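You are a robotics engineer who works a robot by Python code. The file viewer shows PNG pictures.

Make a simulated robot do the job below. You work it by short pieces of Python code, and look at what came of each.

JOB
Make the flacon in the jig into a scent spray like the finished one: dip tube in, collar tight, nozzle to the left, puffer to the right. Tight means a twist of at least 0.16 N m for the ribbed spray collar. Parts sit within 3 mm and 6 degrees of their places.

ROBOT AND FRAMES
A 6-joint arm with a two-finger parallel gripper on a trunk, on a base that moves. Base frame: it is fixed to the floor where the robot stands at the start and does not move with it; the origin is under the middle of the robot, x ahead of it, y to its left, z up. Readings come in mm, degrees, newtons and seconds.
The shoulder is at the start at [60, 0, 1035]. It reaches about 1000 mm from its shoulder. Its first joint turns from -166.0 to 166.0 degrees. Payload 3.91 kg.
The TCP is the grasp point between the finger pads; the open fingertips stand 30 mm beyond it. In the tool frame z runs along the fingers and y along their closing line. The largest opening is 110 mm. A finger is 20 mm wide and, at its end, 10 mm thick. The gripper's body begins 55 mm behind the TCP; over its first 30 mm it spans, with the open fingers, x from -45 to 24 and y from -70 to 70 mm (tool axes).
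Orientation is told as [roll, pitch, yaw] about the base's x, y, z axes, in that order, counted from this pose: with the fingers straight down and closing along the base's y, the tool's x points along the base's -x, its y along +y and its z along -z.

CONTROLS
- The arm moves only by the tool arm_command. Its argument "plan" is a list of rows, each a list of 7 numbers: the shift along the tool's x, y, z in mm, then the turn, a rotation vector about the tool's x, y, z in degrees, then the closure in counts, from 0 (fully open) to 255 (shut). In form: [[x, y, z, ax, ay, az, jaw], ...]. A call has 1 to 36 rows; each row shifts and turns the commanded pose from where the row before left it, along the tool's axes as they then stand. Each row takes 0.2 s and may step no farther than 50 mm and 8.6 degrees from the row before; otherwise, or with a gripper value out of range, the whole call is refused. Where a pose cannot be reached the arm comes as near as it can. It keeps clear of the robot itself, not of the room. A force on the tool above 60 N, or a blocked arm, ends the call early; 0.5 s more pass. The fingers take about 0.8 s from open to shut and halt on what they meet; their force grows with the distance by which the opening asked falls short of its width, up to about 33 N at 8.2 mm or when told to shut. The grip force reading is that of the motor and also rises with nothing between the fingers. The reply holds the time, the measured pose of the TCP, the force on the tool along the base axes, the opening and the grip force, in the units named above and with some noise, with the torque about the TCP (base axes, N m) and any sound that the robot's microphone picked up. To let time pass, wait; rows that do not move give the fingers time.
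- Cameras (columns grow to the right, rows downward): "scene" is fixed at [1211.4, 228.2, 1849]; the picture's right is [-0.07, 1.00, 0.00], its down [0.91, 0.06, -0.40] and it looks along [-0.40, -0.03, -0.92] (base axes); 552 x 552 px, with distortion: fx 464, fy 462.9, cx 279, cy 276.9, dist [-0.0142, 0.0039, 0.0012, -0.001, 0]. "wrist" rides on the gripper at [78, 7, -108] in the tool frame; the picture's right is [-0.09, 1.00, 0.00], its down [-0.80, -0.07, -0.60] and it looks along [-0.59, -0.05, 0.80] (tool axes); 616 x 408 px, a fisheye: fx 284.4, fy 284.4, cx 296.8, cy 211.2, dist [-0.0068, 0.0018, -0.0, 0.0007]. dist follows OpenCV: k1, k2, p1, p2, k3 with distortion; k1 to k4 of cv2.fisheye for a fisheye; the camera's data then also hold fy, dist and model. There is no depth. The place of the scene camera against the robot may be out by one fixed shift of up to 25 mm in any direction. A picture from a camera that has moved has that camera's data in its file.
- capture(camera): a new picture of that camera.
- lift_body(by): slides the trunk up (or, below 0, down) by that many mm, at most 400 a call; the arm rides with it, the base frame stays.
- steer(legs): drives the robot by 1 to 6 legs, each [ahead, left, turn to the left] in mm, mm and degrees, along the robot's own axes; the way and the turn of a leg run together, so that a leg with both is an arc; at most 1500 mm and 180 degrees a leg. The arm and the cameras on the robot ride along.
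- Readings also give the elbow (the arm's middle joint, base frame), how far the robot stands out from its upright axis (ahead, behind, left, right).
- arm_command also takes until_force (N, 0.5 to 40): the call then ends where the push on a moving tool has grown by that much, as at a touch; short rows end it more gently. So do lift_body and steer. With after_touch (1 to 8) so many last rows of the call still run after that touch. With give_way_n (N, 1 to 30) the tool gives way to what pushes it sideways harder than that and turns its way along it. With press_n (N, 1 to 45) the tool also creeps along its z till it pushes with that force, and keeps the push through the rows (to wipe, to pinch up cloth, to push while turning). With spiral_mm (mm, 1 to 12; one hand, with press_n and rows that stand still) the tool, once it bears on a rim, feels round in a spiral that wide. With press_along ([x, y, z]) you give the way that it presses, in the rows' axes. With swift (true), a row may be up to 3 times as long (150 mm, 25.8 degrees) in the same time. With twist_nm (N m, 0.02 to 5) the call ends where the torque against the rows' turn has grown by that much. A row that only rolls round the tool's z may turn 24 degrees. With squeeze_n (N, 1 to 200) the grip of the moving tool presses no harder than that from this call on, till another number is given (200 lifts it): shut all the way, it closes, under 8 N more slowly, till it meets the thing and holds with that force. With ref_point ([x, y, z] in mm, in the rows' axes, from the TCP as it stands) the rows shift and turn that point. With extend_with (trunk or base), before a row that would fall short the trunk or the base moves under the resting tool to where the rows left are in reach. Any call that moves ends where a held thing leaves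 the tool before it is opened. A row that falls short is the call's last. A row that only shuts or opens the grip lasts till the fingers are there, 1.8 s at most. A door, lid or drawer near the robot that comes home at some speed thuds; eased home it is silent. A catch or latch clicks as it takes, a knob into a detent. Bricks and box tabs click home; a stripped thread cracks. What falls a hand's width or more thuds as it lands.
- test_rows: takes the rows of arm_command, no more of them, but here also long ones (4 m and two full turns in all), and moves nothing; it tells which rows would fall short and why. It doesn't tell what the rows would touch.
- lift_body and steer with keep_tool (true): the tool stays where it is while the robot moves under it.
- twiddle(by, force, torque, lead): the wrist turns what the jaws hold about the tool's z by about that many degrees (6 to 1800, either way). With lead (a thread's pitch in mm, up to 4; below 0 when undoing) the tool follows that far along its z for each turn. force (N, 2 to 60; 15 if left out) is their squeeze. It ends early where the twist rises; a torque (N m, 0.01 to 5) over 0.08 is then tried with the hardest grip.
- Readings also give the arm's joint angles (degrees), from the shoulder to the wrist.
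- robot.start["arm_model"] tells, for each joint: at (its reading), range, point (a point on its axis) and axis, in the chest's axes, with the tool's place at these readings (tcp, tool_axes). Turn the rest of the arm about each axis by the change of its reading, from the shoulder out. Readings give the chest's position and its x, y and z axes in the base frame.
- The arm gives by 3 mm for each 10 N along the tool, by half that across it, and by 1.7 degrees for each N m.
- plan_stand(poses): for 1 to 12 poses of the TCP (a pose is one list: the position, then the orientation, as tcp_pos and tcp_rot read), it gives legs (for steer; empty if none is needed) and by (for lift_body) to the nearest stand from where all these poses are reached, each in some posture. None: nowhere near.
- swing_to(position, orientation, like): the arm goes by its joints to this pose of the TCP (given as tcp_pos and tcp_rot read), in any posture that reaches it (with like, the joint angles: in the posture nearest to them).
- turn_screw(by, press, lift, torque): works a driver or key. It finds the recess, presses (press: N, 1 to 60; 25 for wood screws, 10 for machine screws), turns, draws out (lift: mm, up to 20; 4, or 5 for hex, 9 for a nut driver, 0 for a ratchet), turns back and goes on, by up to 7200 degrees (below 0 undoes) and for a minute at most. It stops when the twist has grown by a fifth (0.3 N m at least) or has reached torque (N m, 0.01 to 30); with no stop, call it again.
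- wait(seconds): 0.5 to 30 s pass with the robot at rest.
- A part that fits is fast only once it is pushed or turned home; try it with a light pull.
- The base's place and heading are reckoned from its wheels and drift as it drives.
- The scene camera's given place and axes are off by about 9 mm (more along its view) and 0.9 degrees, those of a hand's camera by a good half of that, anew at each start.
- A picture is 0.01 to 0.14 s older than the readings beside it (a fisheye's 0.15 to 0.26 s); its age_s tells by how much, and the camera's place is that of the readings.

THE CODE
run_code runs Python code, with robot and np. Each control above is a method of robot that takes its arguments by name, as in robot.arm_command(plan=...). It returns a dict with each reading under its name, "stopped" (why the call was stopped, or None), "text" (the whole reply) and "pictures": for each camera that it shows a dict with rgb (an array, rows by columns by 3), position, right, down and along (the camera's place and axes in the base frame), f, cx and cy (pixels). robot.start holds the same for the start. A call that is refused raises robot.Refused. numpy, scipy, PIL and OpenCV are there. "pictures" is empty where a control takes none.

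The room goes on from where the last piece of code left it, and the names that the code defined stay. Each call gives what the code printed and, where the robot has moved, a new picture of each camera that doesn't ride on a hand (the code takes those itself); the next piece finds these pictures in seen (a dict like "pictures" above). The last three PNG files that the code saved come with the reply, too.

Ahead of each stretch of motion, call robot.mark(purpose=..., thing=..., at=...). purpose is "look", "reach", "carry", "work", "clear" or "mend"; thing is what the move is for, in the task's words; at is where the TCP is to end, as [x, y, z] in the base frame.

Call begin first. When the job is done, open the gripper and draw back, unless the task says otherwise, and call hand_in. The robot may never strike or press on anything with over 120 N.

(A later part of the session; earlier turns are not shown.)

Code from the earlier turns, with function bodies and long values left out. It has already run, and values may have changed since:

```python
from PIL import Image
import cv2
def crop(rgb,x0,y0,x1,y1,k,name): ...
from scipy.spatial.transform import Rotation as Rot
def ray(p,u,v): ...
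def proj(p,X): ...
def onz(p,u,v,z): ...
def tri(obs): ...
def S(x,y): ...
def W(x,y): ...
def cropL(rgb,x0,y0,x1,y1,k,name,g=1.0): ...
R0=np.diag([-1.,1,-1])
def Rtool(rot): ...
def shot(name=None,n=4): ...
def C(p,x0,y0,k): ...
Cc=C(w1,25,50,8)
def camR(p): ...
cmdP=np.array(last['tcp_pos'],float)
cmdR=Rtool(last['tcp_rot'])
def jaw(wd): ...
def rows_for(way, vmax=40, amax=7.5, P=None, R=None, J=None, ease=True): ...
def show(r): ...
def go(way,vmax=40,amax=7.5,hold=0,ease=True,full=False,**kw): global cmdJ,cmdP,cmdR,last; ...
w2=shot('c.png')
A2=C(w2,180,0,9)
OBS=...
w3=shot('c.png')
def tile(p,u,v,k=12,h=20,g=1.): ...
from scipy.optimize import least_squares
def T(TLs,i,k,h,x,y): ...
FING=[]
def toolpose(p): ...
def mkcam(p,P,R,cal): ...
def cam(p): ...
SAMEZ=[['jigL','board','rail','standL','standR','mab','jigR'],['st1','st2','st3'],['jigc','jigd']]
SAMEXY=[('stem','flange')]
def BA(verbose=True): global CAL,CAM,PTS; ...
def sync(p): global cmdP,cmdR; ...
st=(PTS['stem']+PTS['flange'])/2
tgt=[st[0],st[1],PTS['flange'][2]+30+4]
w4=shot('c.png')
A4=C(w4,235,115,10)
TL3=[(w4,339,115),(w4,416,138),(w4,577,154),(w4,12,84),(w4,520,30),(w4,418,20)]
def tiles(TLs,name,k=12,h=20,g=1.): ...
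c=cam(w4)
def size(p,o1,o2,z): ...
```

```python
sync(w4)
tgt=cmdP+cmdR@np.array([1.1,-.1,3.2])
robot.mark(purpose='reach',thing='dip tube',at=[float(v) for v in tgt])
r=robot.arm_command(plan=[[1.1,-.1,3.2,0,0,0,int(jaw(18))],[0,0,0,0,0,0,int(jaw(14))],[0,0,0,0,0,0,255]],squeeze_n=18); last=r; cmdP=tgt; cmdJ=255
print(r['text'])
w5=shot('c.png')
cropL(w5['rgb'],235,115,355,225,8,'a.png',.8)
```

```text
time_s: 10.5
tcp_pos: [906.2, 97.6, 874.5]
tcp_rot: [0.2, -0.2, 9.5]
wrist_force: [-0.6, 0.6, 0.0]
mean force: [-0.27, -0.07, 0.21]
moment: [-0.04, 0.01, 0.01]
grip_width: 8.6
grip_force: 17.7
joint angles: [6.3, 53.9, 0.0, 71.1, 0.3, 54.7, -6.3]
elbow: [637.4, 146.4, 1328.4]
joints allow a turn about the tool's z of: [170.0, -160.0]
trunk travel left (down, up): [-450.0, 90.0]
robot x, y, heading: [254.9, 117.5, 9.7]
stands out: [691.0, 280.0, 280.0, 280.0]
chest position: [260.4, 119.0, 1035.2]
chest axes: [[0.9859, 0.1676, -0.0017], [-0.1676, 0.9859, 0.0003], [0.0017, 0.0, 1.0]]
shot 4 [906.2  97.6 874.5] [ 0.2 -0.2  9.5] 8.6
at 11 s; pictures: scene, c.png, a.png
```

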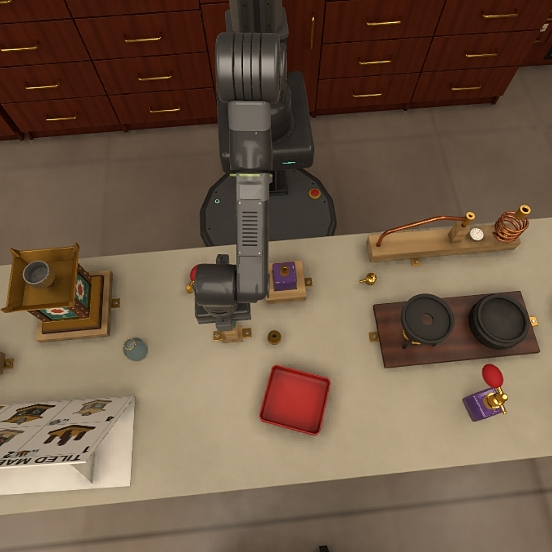

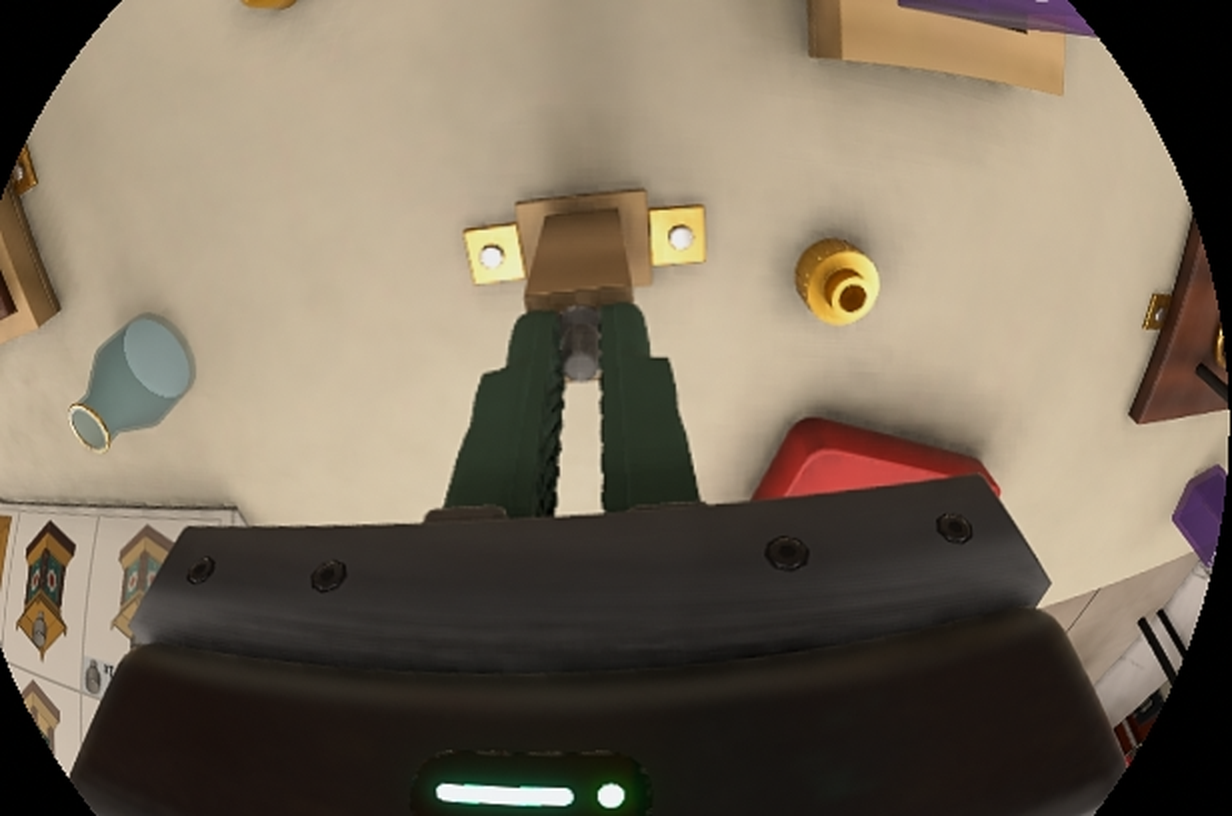

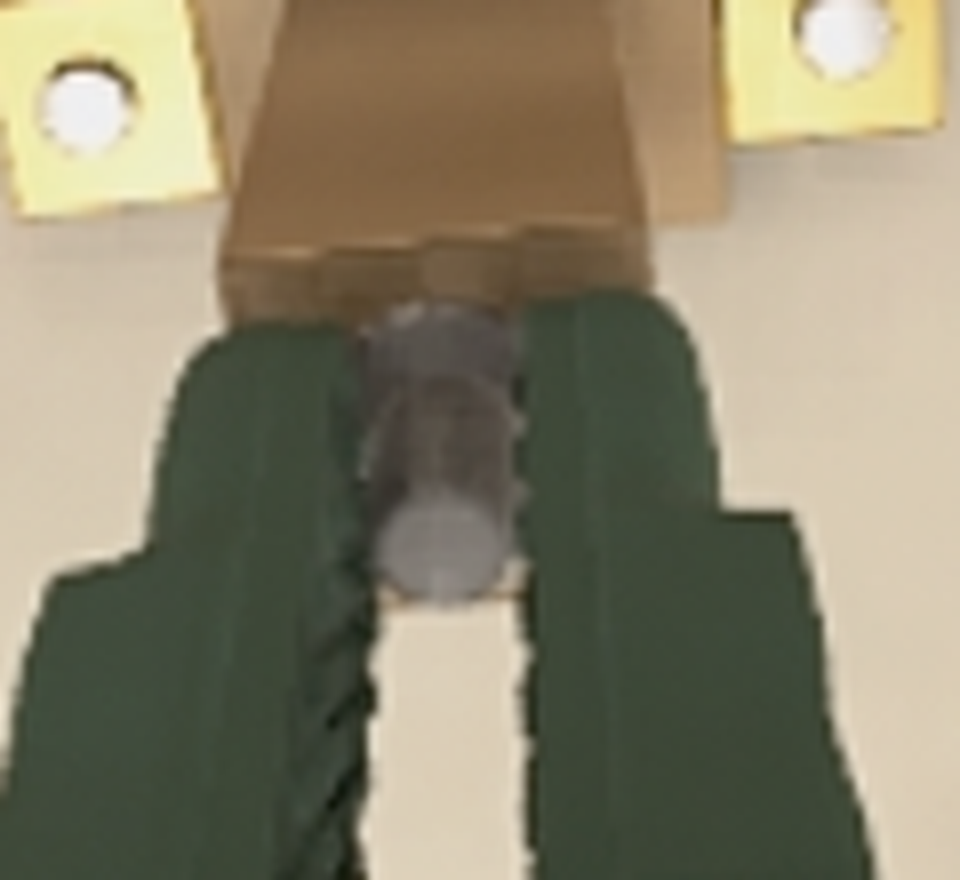

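```python
nk=PTS['neck'].copy()
robot.mark(purpose='carry',thing='dip tube',at=[float(nk[0]),float(nk[1]),982])
x,y=cmdP[:2]
go([([x,y,960],None,None),([x-12,y+10,982],None,None),([nk[0],nk[1],982],None,None)],vmax=22,hold=2)
w6=shot('c.png')
cropL(w6['rgb'],235,70,355,205,8,'a.png',.8)
```

```text
{'time_s': 14.0, 'stopped': None, 'tcp_pos': [763.0, 216.8, 980.1], 'tcp_rot': [0.2, -0.2, 9.5], 'wrist_force': [0.0, -0.1, 0.6], 'moment': [0.01, 0.0, -0.02], 'grip_width': 8.6, 'grip_force': 17.4}
shot 5 [763.  216.8 980.1] [ 0.2 -0.2  9.5] 8.6
at 14 s; pictures: scene, c.png, a.png
```

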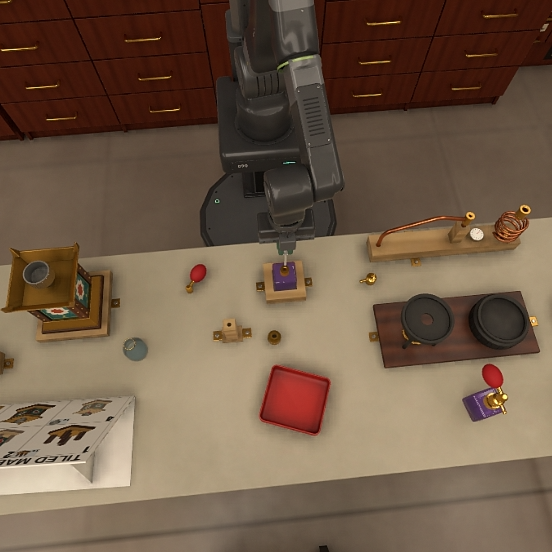

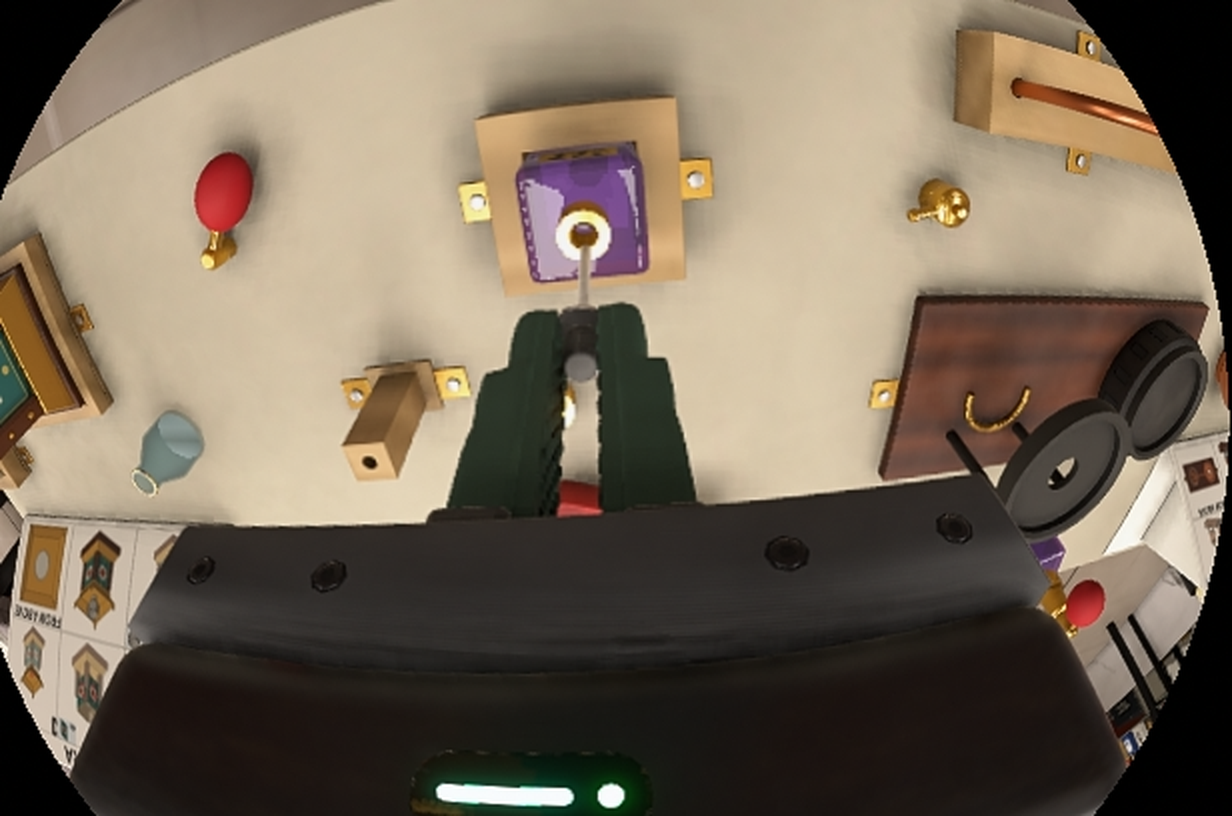

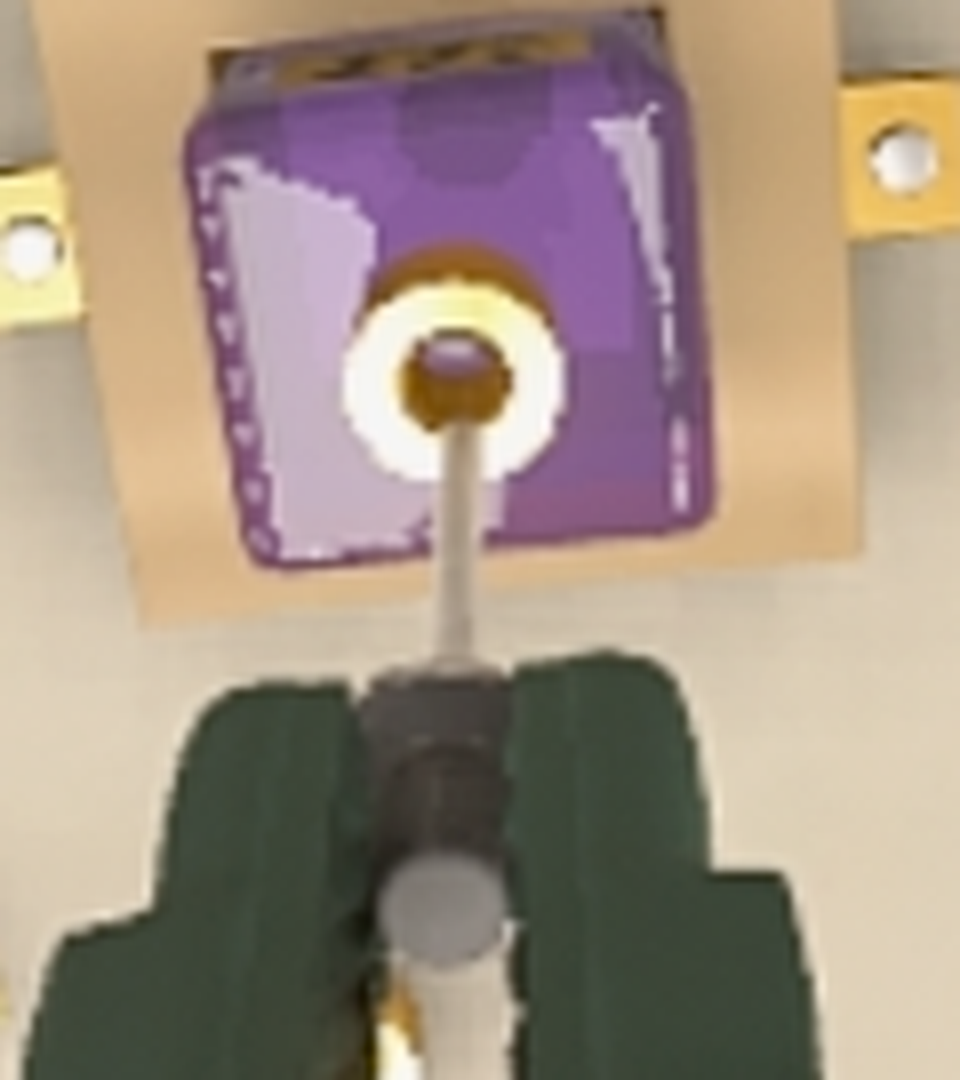

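```python
A6=C(w6,235,70,8)
TL4=[(w6,442,197),(w6,540,80),(w6,227,192),(w6,178,197),(w6,40,160),(w6,470,102)]
tiles(TL4,'a.png',10,25)
cropL(w6['rgb'],85,70,140,140,14,'b.png')
cropL(seen['scene']['rgb'],255,235,315,305,14,'c.png')
```

```text
at 14 s; pictures: a.png, b.png, c.png
```

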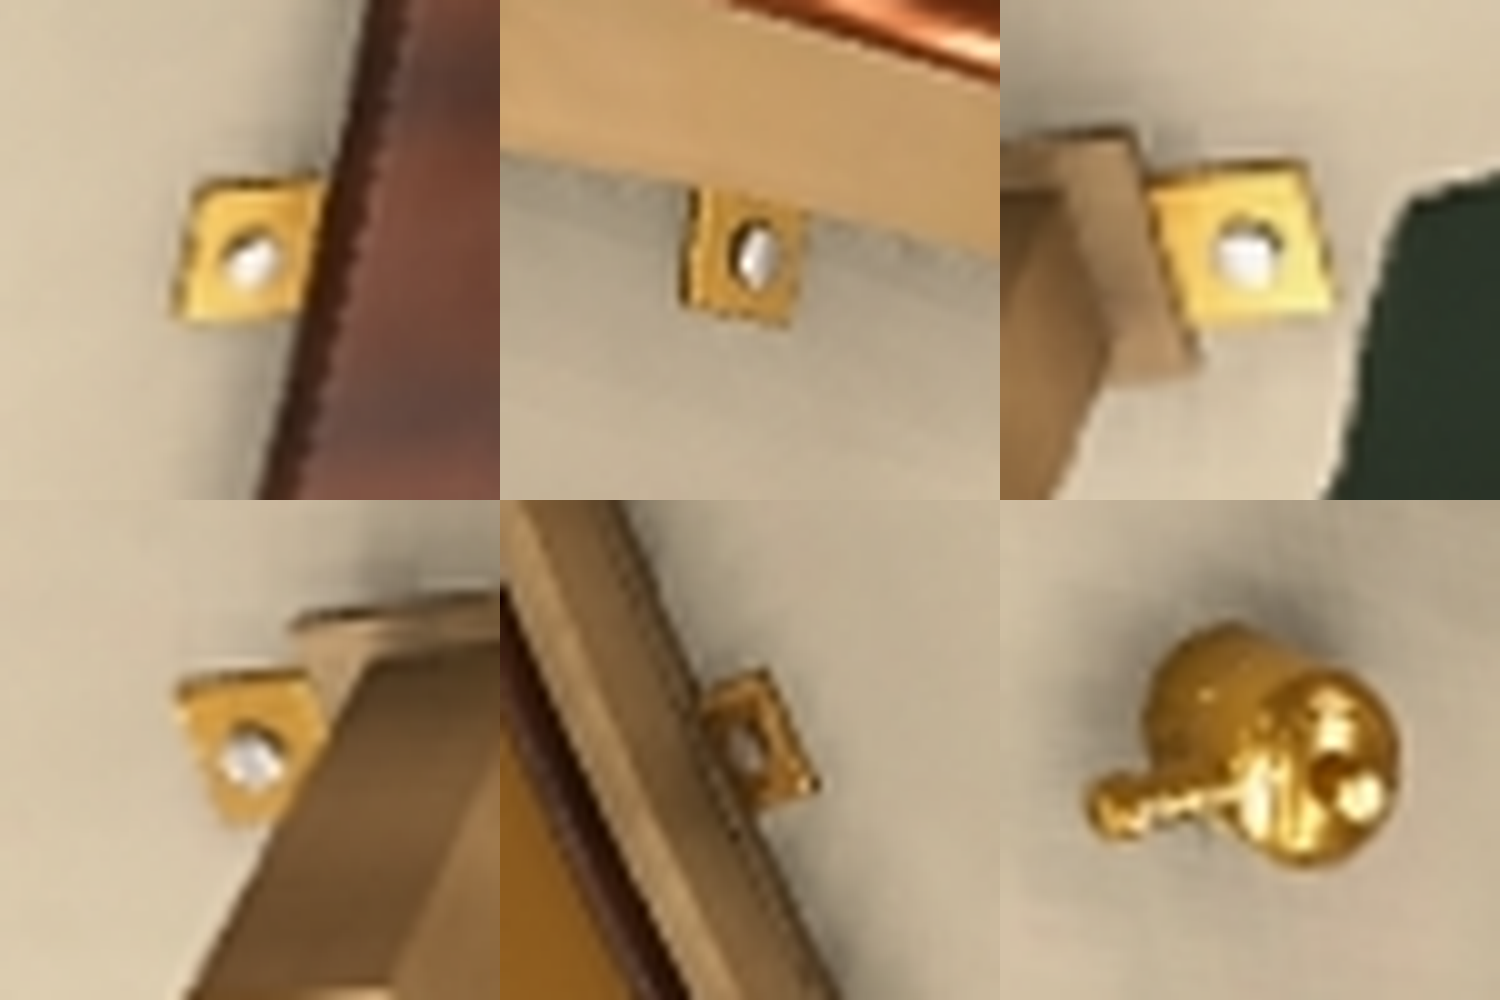

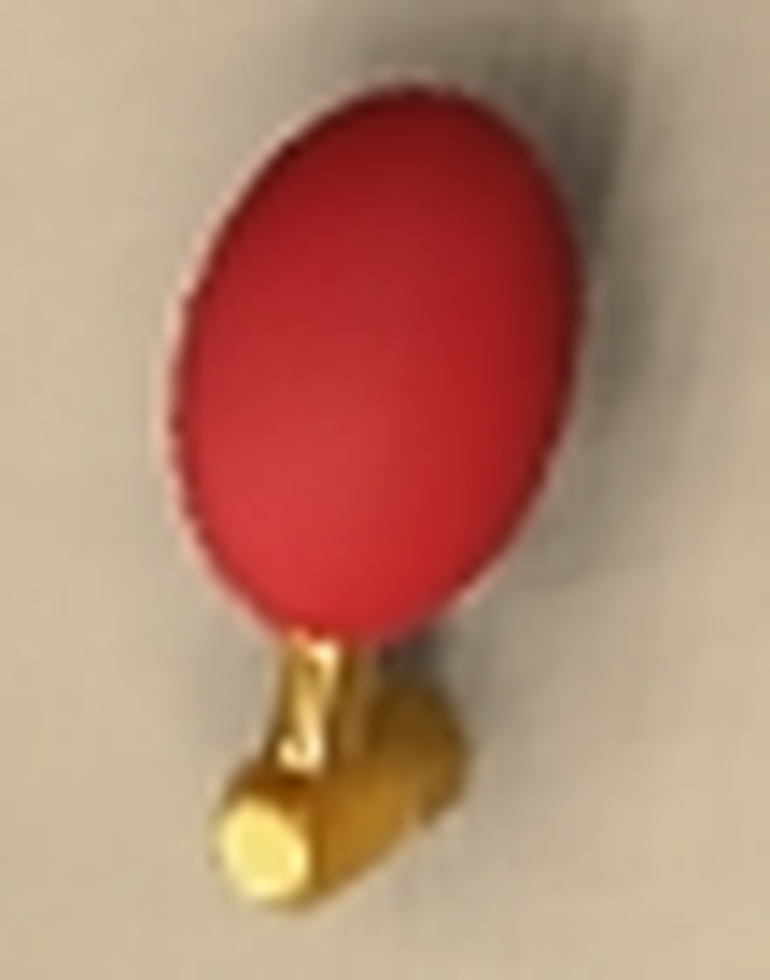

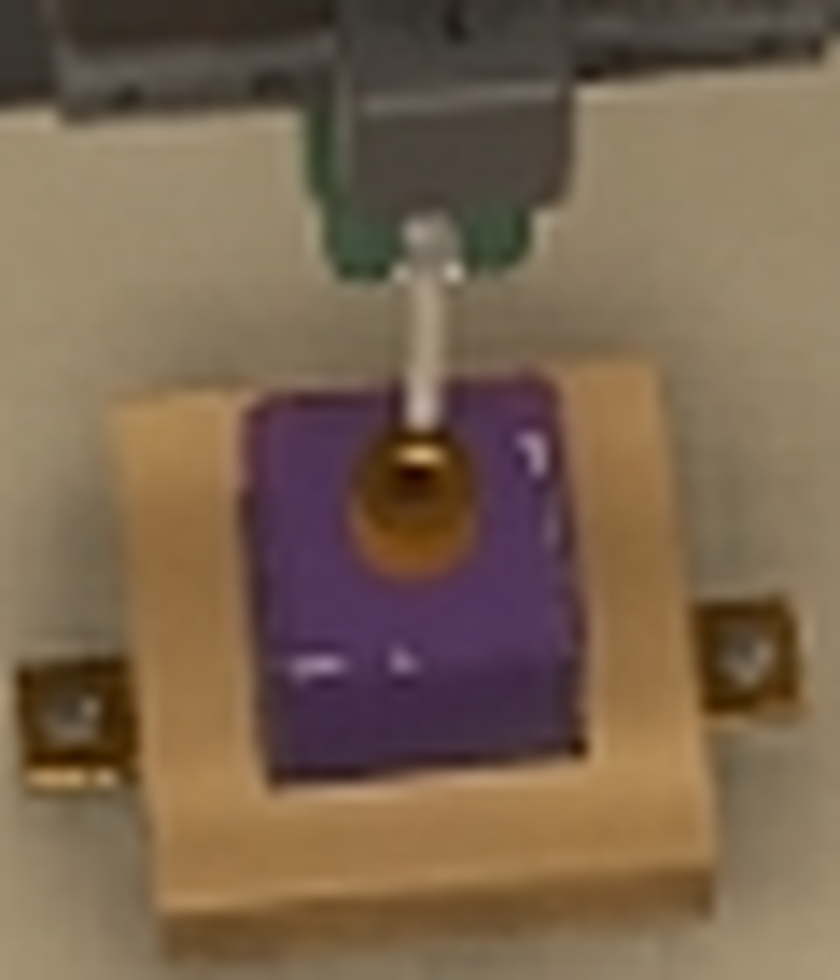

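```python
t4=lambda i,x,y:T(TL4,i,10,25,x,y)
OBS['board']+=[t4(0,253,261)];OBS['rail']+=[t4(1,756,256)];OBS['standL']+=[t4(2,1249,255)];OBS['standR']+=[t4(3,252,759)];OBS['mab']+=[t4(4,745,746)]
OBS['neck']+=[A6(455,380)];OBS['jigL']+=[A6(903,160)];OBS['jigR']+=[A6(32,250)];OBS['jigc']+=[A6(864,553)];OBS['jigd']+=[A6(143,627)]
OBS['jiga']=[A2(140,141),C(w6,0,0,2)(475,119),Cc(586,255)]
OBS['jigb']=[C(w6,0,0,2)(675,96),Cc(977,98)]
SAMEZ[2]+=['jiga','jigb']
BA()
c=cam(w6); print(c['P'],Rot.from_matrix(c['R']@R0).as_euler('xyz',degrees=True))
print('neck in tool',c['R'].T@(PTS['neck']-c['P']))
ct=mkcam(w6,np.zeros(3),np.eye(3),CAL)
print('stem top',onz(ct,*A6(443,908)[1:],18))
for z in (95,100,105,110): print(z,onz(ct,*A6(459,432)[1:],z))
```

```text
cal [-10.15   2.75   6.93   0.62  -0.26   0.41   9.64   0.9 ] sd [0.61 0.28 0.74 0.21 0.1  0.1  0.11 0.21] cost 44.6
[[-0.64 -0.19  0.31 -0.07  0.05 -0.06]
 [ 0.22  0.98 -1.03  0.13 -0.01 -0.01]
 [ 0.78  0.06  0.24 -0.01 -0.03 -0.01]
 [ 0.52 -0.02 -0.57  0.03 -0.08 -0.03]
 [-1.13 -0.67  0.93 -0.04  0.11  0.07]]
[('jigd', [0.65, 0.39]), ('jigb', [-0.61, -0.36]), ('f', [0.08, -1.05])]
neck [764.8 216.6 854.4] [0.6 0.4 1.3]
jigL [754.  277.5 763.8] [0.9 0.5 1.1]
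jigR [775.5 155.3 763.8] [0.8 0.6 1.2]
board [886.7 443.5 763.8] [1.2 0.8 1.1]
rail [676.4 556.6 763.8] [1.2 0.9 1.1]
stem [906.6  99.5 856.9] [0.7 0.4 1.1]
flange [906.4  99.5 842.9] [0.7 0.4 1.2]
standL [900.1 135.7 763.8] [0.9 0.5 1.1]
collar [908.9 202.5 785.1] [0.9 0.5 1.2]
mab [ 848.1 -203.9  763.7] [1.  1.8 1.1]
standR [912.7  62.9 763.9] [0.9 0.6 1.1]
st1 [895.5  83.8 840.8] [0.7 0.4 1.1]
st2 [890.9 110.7 840.7] [0.7 0.4 1.1]
st3 [917.7 115.6 841. ] [0.8 0.5 1.1]
jigc [804.5 274.4 791. ] [0.8 0.5 1. ]
jigd [822.1 175.9 791.2] [0.8 0.4 1. ]
jiga [724.4 159.1 791. ] [0.8 0.6 1.1]
jigb [706.7 256.9 790.8] [0.8 0.6 1.1]
[763.60049342 217.0973564  980.86534217] [ 0.17425636 -0.29751136  9.58351607]
neck in tool [ -0.39636061  -1.10850475 126.48061759]
stem top [-0.69804983 -0.15889853 18.        ]
95 [ 4.15961162  0.20562277 95.        ]
100 [ 2.53540983e+00 -3.76654363e-02  1.00000000e+02]
105 [  0.91120805  -0.28095364 105.        ]
110 [ -0.71299374  -0.52424185 110.        ]
at 14 s; pictures: none, as the robot has not moved
```

```python
nk=PTS['neck'].copy()
sync(w6)
off=np.array([-.5,-.15,34.2])
fin=nk-cmdR@off
robot.mark(purpose='carry',thing='dip tube',at=[float(v) for v in fin])
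go([([fin[0],fin[1],968],None,None),([fin[0],fin[1],897],None,None)],vmax=12,hold=1)
w7=shot('c.png')
cropL(w7['rgb'],195,75,395,205,7,'a.png',.8)
print(fin,cam(w7)['P'])
```

```text
{'time_s': 16.2, 'stopped': None, 'tcp_pos': [766.4, 216.1, 897.1], 'tcp_rot': [0.2, -0.1, 9.5], 'wrist_force': [-0.6, -0.8, -0.1], 'moment': [-0.03, 0.03, 0.0], 'grip_width': 8.6, 'grip_force': 17.7}
shot 6 [766.4 216.1 897.1] [ 0.2 -0.1  9.5] 8.6
[764.08364786 216.49149565 888.58294218] [765.69290823 216.23746327 896.80082616]
at 16 s; pictures: scene, c.png, a.png
```

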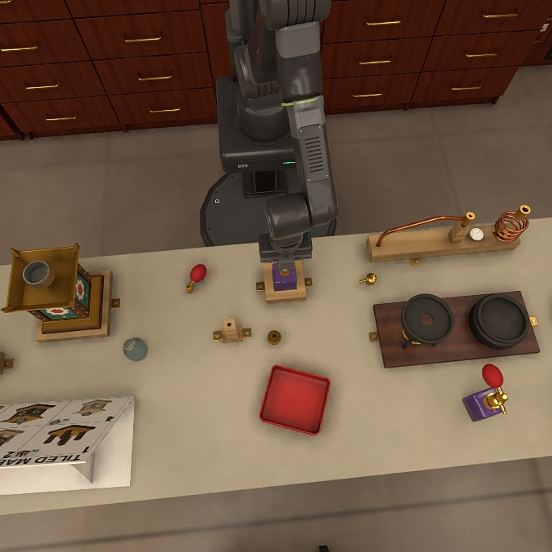

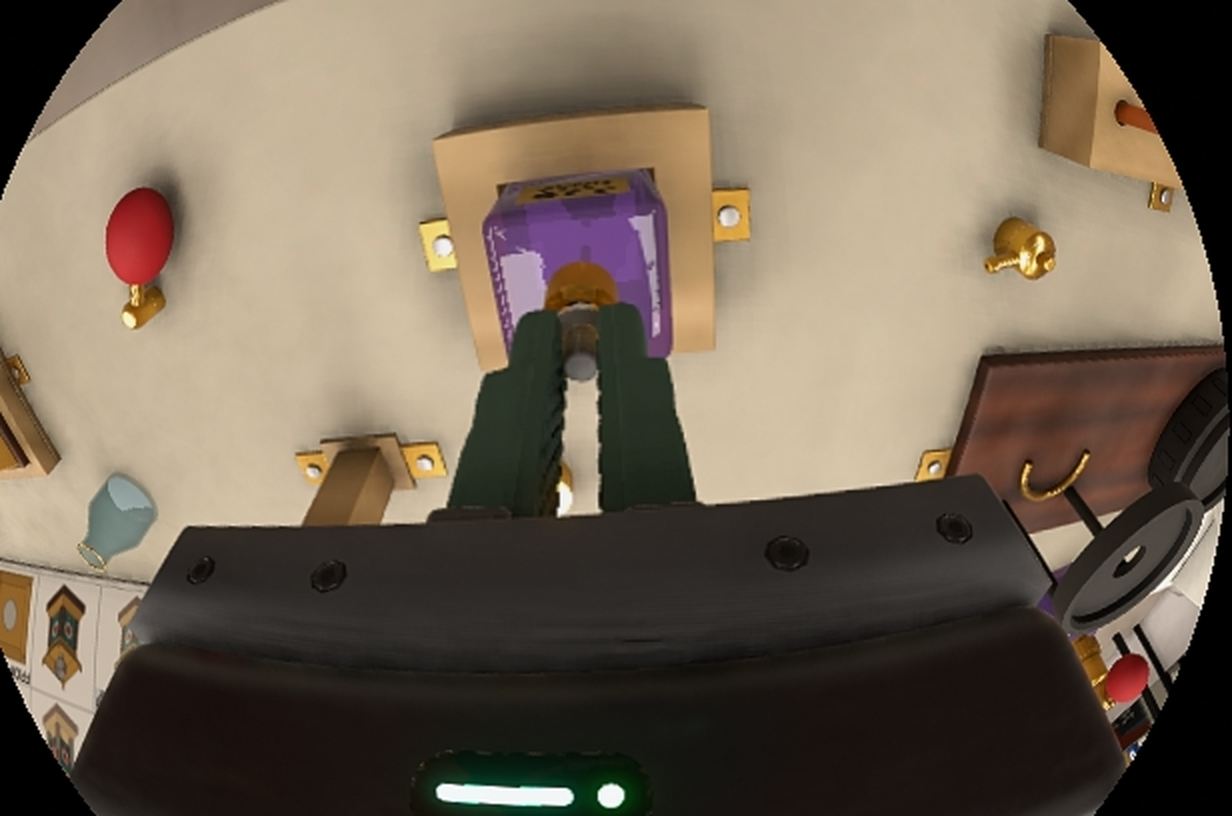

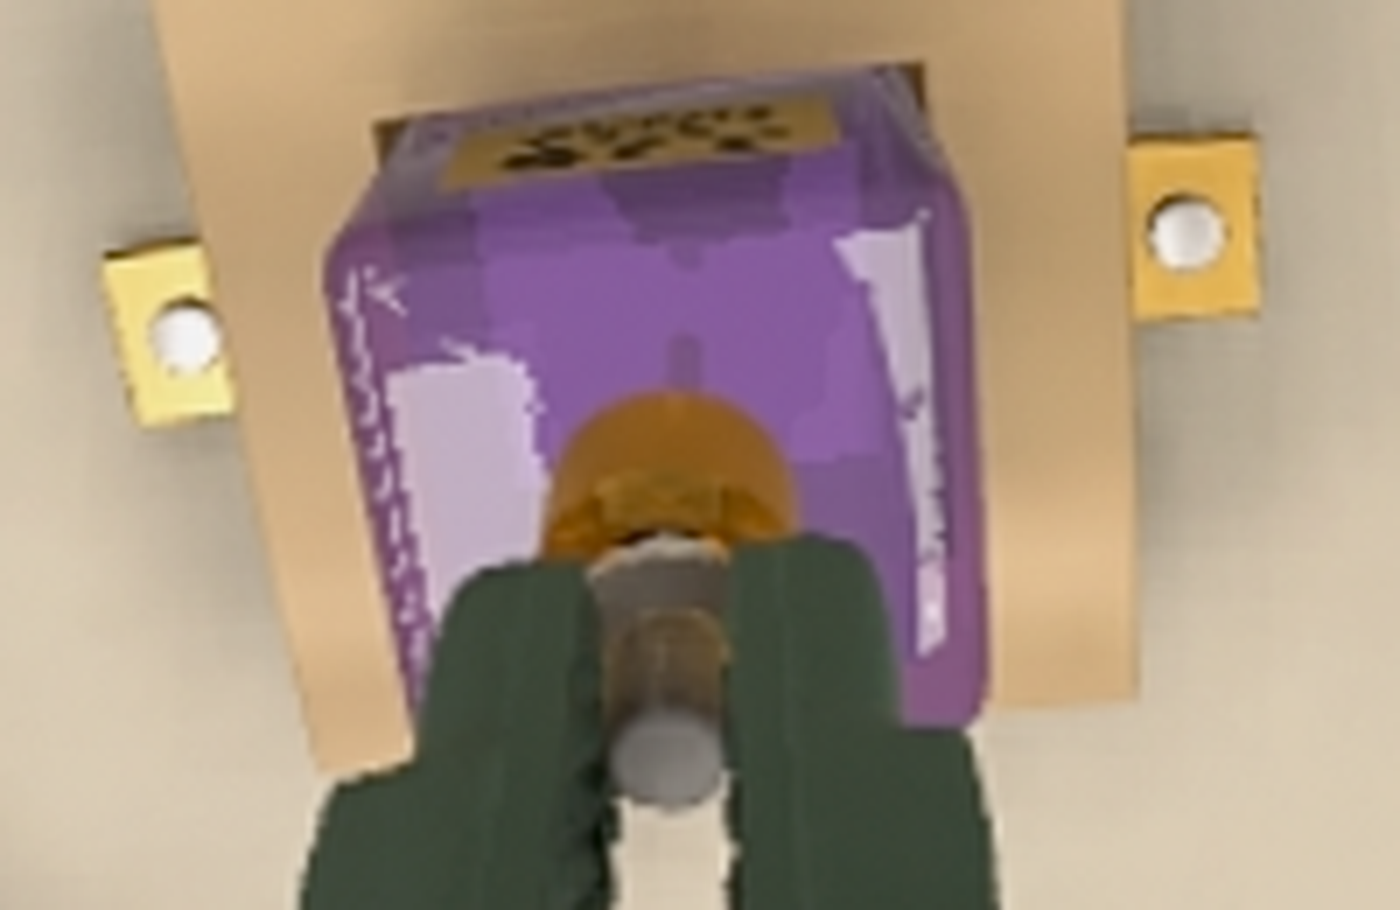

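```python
def locate(p,obs):
    P0,Rr=toolpose(p)
    def mk(x): return mkcam(p,P0+x[:3],Rot.from_rotvec(np.radians(x[3:])).as_matrix()@Rr,CAL)
    def res(x):
        c=mk(x); return np.r_[np.concatenate([(proj(c,PTS[k])-o[1:])/.35 for k,o in obs.items()]),x[:3]/.8,x[3:]/.12]
    so=least_squares(res,np.zeros(6),loss='soft_l1',f_scale=2); c=mk(so.x); CAM[id(p)]=c
    print('d',so.x.round(2),'res',(so.fun[:-6]*.35).round(1)); print('P',c['P'].round(2),Rot.from_matrix(c['R']@R0).as_euler('xyz',degrees=True).round(2))
    return c
def auto_screws(p,names=('jigL','jigR','standL','standR','board','rail','mab'),name=None):
    c=cam(p); out={}
    a=p['rgb'].astype(float); 
    for k in names:
        u,v=proj(c,PTS[k])
        if not(10<u<606 and 10<v<398): continue
        rad=4.6/np.linalg.norm(PTS[k]-c['position'])*284.4
        h=int(rad+5); x0,y0=int(round(u))-h,int(round(v))-h
        sub=cv2.resize(a[y0:y0+2*h+1,x0:x0+2*h+1],None,fx=6,fy=6,interpolation=cv2.INTER_CUBIC)
        q=sub[...,2]/(sub[...,0]+1)
        m=((q>.86)&(sub[...,0]>90)).astype(np.uint8)
        n,lab,st,cen=cv2.connectedComponentsWithStats(m)
        best=None
        for i in range(1,n):
            cc=np.array([x0,y0])+(cen[i]+.5)/6-.5; ar=st[i,4]/36/(np.pi*rad**2)
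            if .3<ar<1.3 and np.linalg.norm(cc-[u,v])<3.5: best=cc
        if best is not None: out[k]=(p,*best)
    return out
A7=C(w7,195,75,7)
au=auto_screws(w7); print({k:np.round(v[1:],2) for k,v in au.items()}); print(A7(1187,234)[1:],A7(187,337)[1:])
ob={'jigL':A7(1187,234),'jigR':A7(187,337),'jigc':A7(1139,697),'jigd':A7(321,777)}
for k in au: ob.setdefault(k,au[k])
c=locate(w7,ob)
print('neck in tool',c['R'].T@(nk-c['P']))
# overlay of the neck's rim
def overlay(p,curves,box,k,name,g=.8):
    x0,y0,x1,y1=box; a=(255*(p['rgb']/255.)**g).astype(np.uint8)
    im=np.array(Image.fromarray(a).crop(box).resize(((x1-x0)*k,(y1-y0)*k),Image.LANCZOS))
    for cc,pts,col in curves:
        for X in pts:
            u,v=(proj(cc,X)-[x0,y0]+.5)*k-.5; cv2.circle(im,(int(round(u)),int(round(v))),2,col,-1)
    Image.fromarray(im).save(name)
def circ(cn,d,n=48): t=np.linspace(0,2*np.pi,n,endpoint=False); return np.array(cn)+np.c_[np.cos(t),np.sin(t),0*t]*d/2
ct=mkcam(w7,np.zeros(3),np.eye(3),CAL)
overlay(w7,[(c,circ(nk,22.7),(0,255,0)),(c,circ(nk,11.9),(0,255,0)),(c,circ(nk-[0,0,18],22.7),(0,255,255)),(ct,circ([-.5,-.15,32],18.5),(255,0,0)),(ct,circ([-.5,-.15,18],8.6),(255,0,0))],(255,120,325,200),13,'a.png')
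```

```text
{'jigL': array([363.76, 108.12]), 'jigR': array([221.31, 122.88]), 'standL': array([212.28, 231.38])}
(364.1428571428571, 108.0) (221.28571428571428, 122.71428571428572)
d [-0.61  0.53  0.78  0.   -0.02 -0.  ] res [ 0.1  0.  -0.   0.2  0.3 -0.1 -0.2 -0.2 -0.2  0.2]
P [765.08 216.76 897.58] [ 0.22 -0.12  9.5 ]
neck in tool [ 0.43701769 -0.3197017  43.19576503]
at 16 s; pictures: a.png
```

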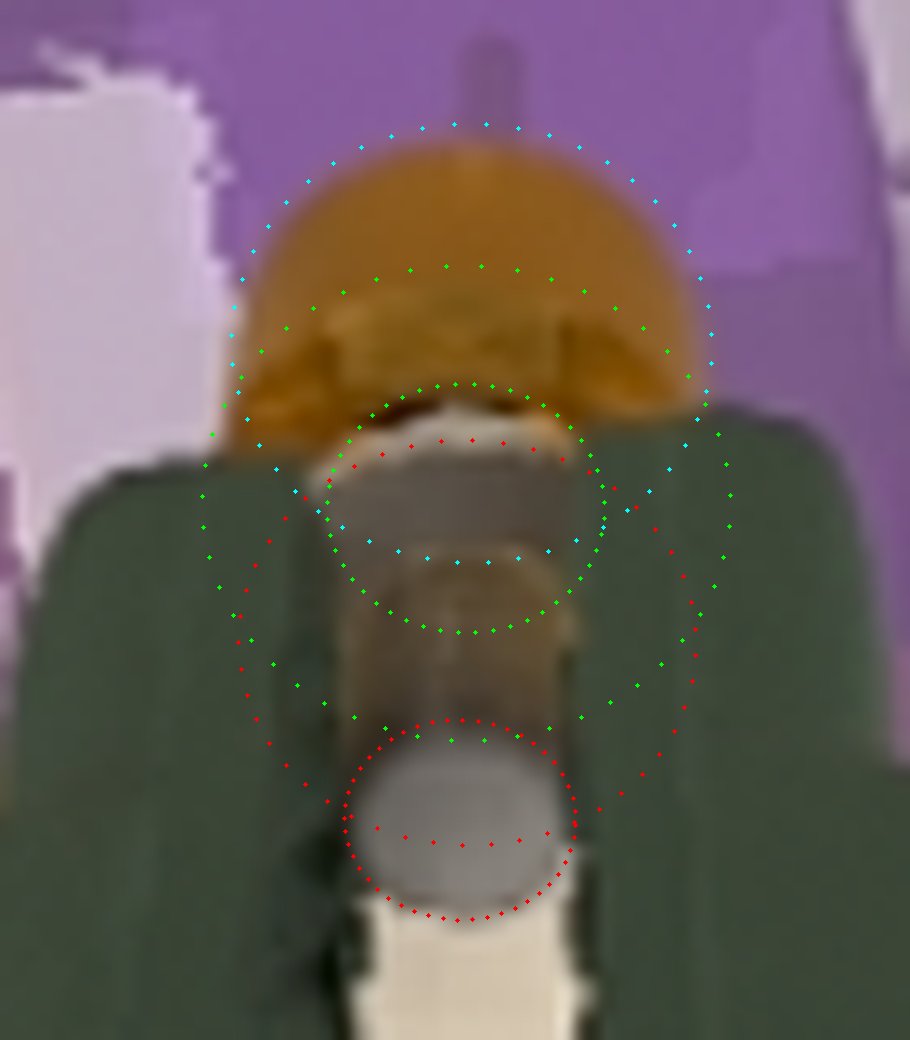

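```python
sync(w7)
robot.mark(purpose='carry',thing='dip tube',at=[764.5,216.6,888.5])
r=robot.arm_command(plan=[[.7,-.15,3,0,0,0,255],[0,0,2.5,0,0,0,255]]+[[0,0,1,0,0,0,255]]*7,until_force=3); last=r
print(r['text'])
w8=shot('c.png')
cropL(w8['rgb'],195,75,395,205,7,'a.png',.8)
```

```text
time_s: 18.3
tcp_pos: [764.6, 216.3, 887.9]
tcp_rot: [0.2, -0.2, 9.5]
wrist_force: [0.3, 0.0, -0.4]
moment: [0.02, -0.01, -0.01]
grip_width: 8.6
grip_force: 17.6
joint angles: [-9.6, 40.7, 0.0, 96.8, 0.2, 42.2, 9.6]
elbow: [547.1, 207.2, 1395.4]
joints allow a turn about the tool's z of: [160.0, -180.0]
trunk travel left (down, up): [-450.0, 90.0]
robot x, y, heading: [254.9, 117.5, 9.7]
stands out: [560.0, 280.0, 280.0, 280.0]
chest position: [259.7, 119.4, 1034.5]
chest axes: [[0.9859, 0.1676, -0.0012], [-0.1676, 0.9859, -0.0002], [0.0011, 0.0004, 1.0]]
stopped in row 8: the force on the tool changed by as much as was asked; the commanded pose now lies on the row's line, as far along as the tool got
shot 7 [764.6 216.3 887.9] [ 0.2 -0.2  9.5] 8.6
at 18 s; pictures: scene, c.png, a.png
```

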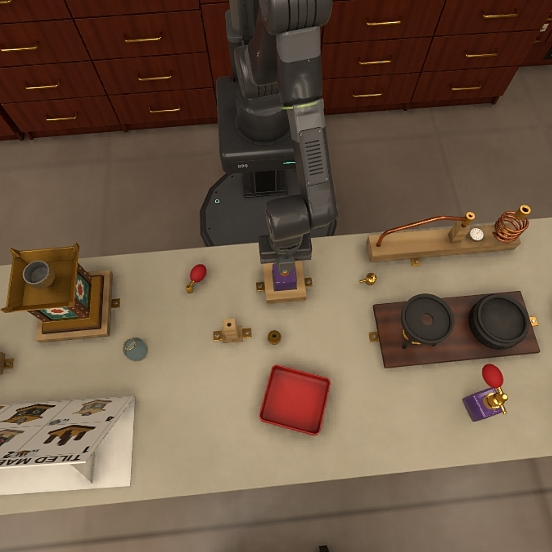

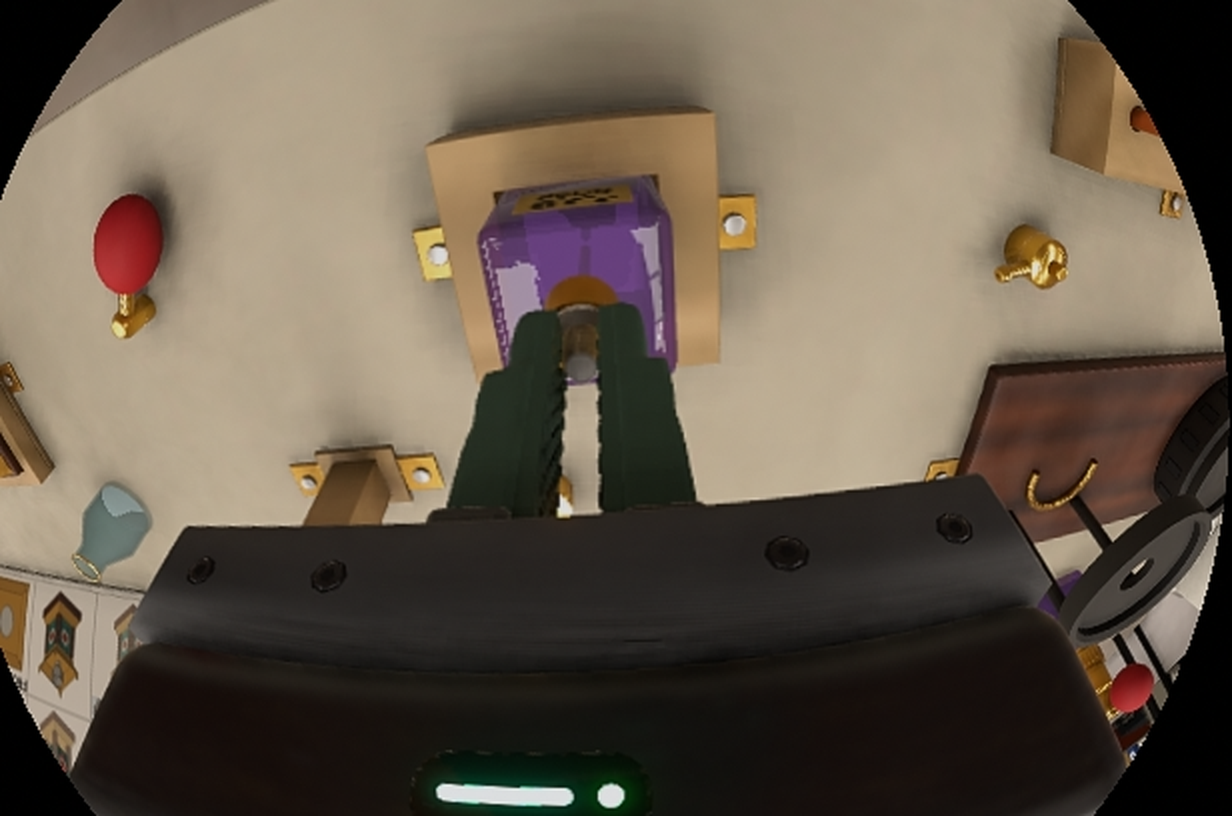

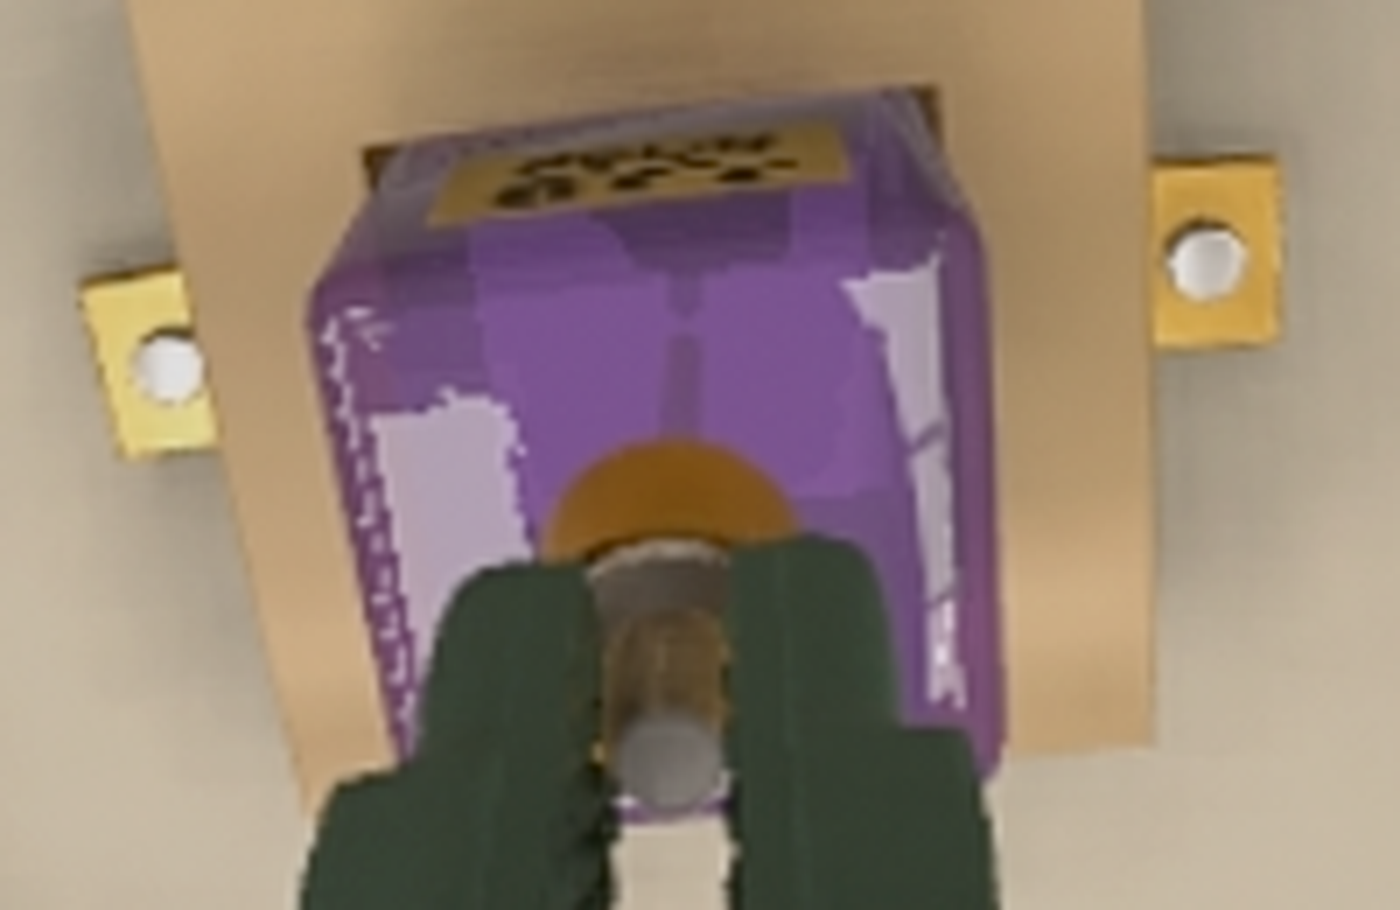

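```python
cmdP=np.array([764.5,216.6,888.0])
robot.mark(purpose='clear',thing='dip tube',at=[772,216,925])
r=robot.arm_command(plan=[[0,0,0,0,0,0,int(jaw(22))]]); last=r; cmdJ=int(jaw(22)); show(r)
go([([764.5,216.6,908],None,jaw(34)),([775,216,926],[0,0,9.7],jaw(48))],vmax=16)
w9=shot('c.png')
cropL(w9['rgb'],215,60,375,190,8,'a.png',1.)
```

```text
{'time_s': 19.1, 'stopped': None, 'tcp_pos': [764.6, 216.0, 887.5], 'tcp_rot': [0.2, -0.1, 9.5], 'wrist_force': [0.0, 0.2, 0.0], 'moment': [0.0, 0.05, 0.02], 'grip_width': 21.7, 'grip_force': 0.0}
{'time_s': 21.0, 'stopped': None, 'tcp_pos': [774.9, 215.6, 926.7], 'tcp_rot': [0.1, -0.3, 9.5], 'wrist_force': [0.6, -0.2, 0.3], 'moment': [-0.03, -0.01, -0.03], 'grip_width': 50.8, 'grip_force': 0.1}
shot 8 [774.9 215.6 926.7] [ 0.1 -0.3  9.5] 50.8
at 21 s; pictures: scene, c.png, a.png
```

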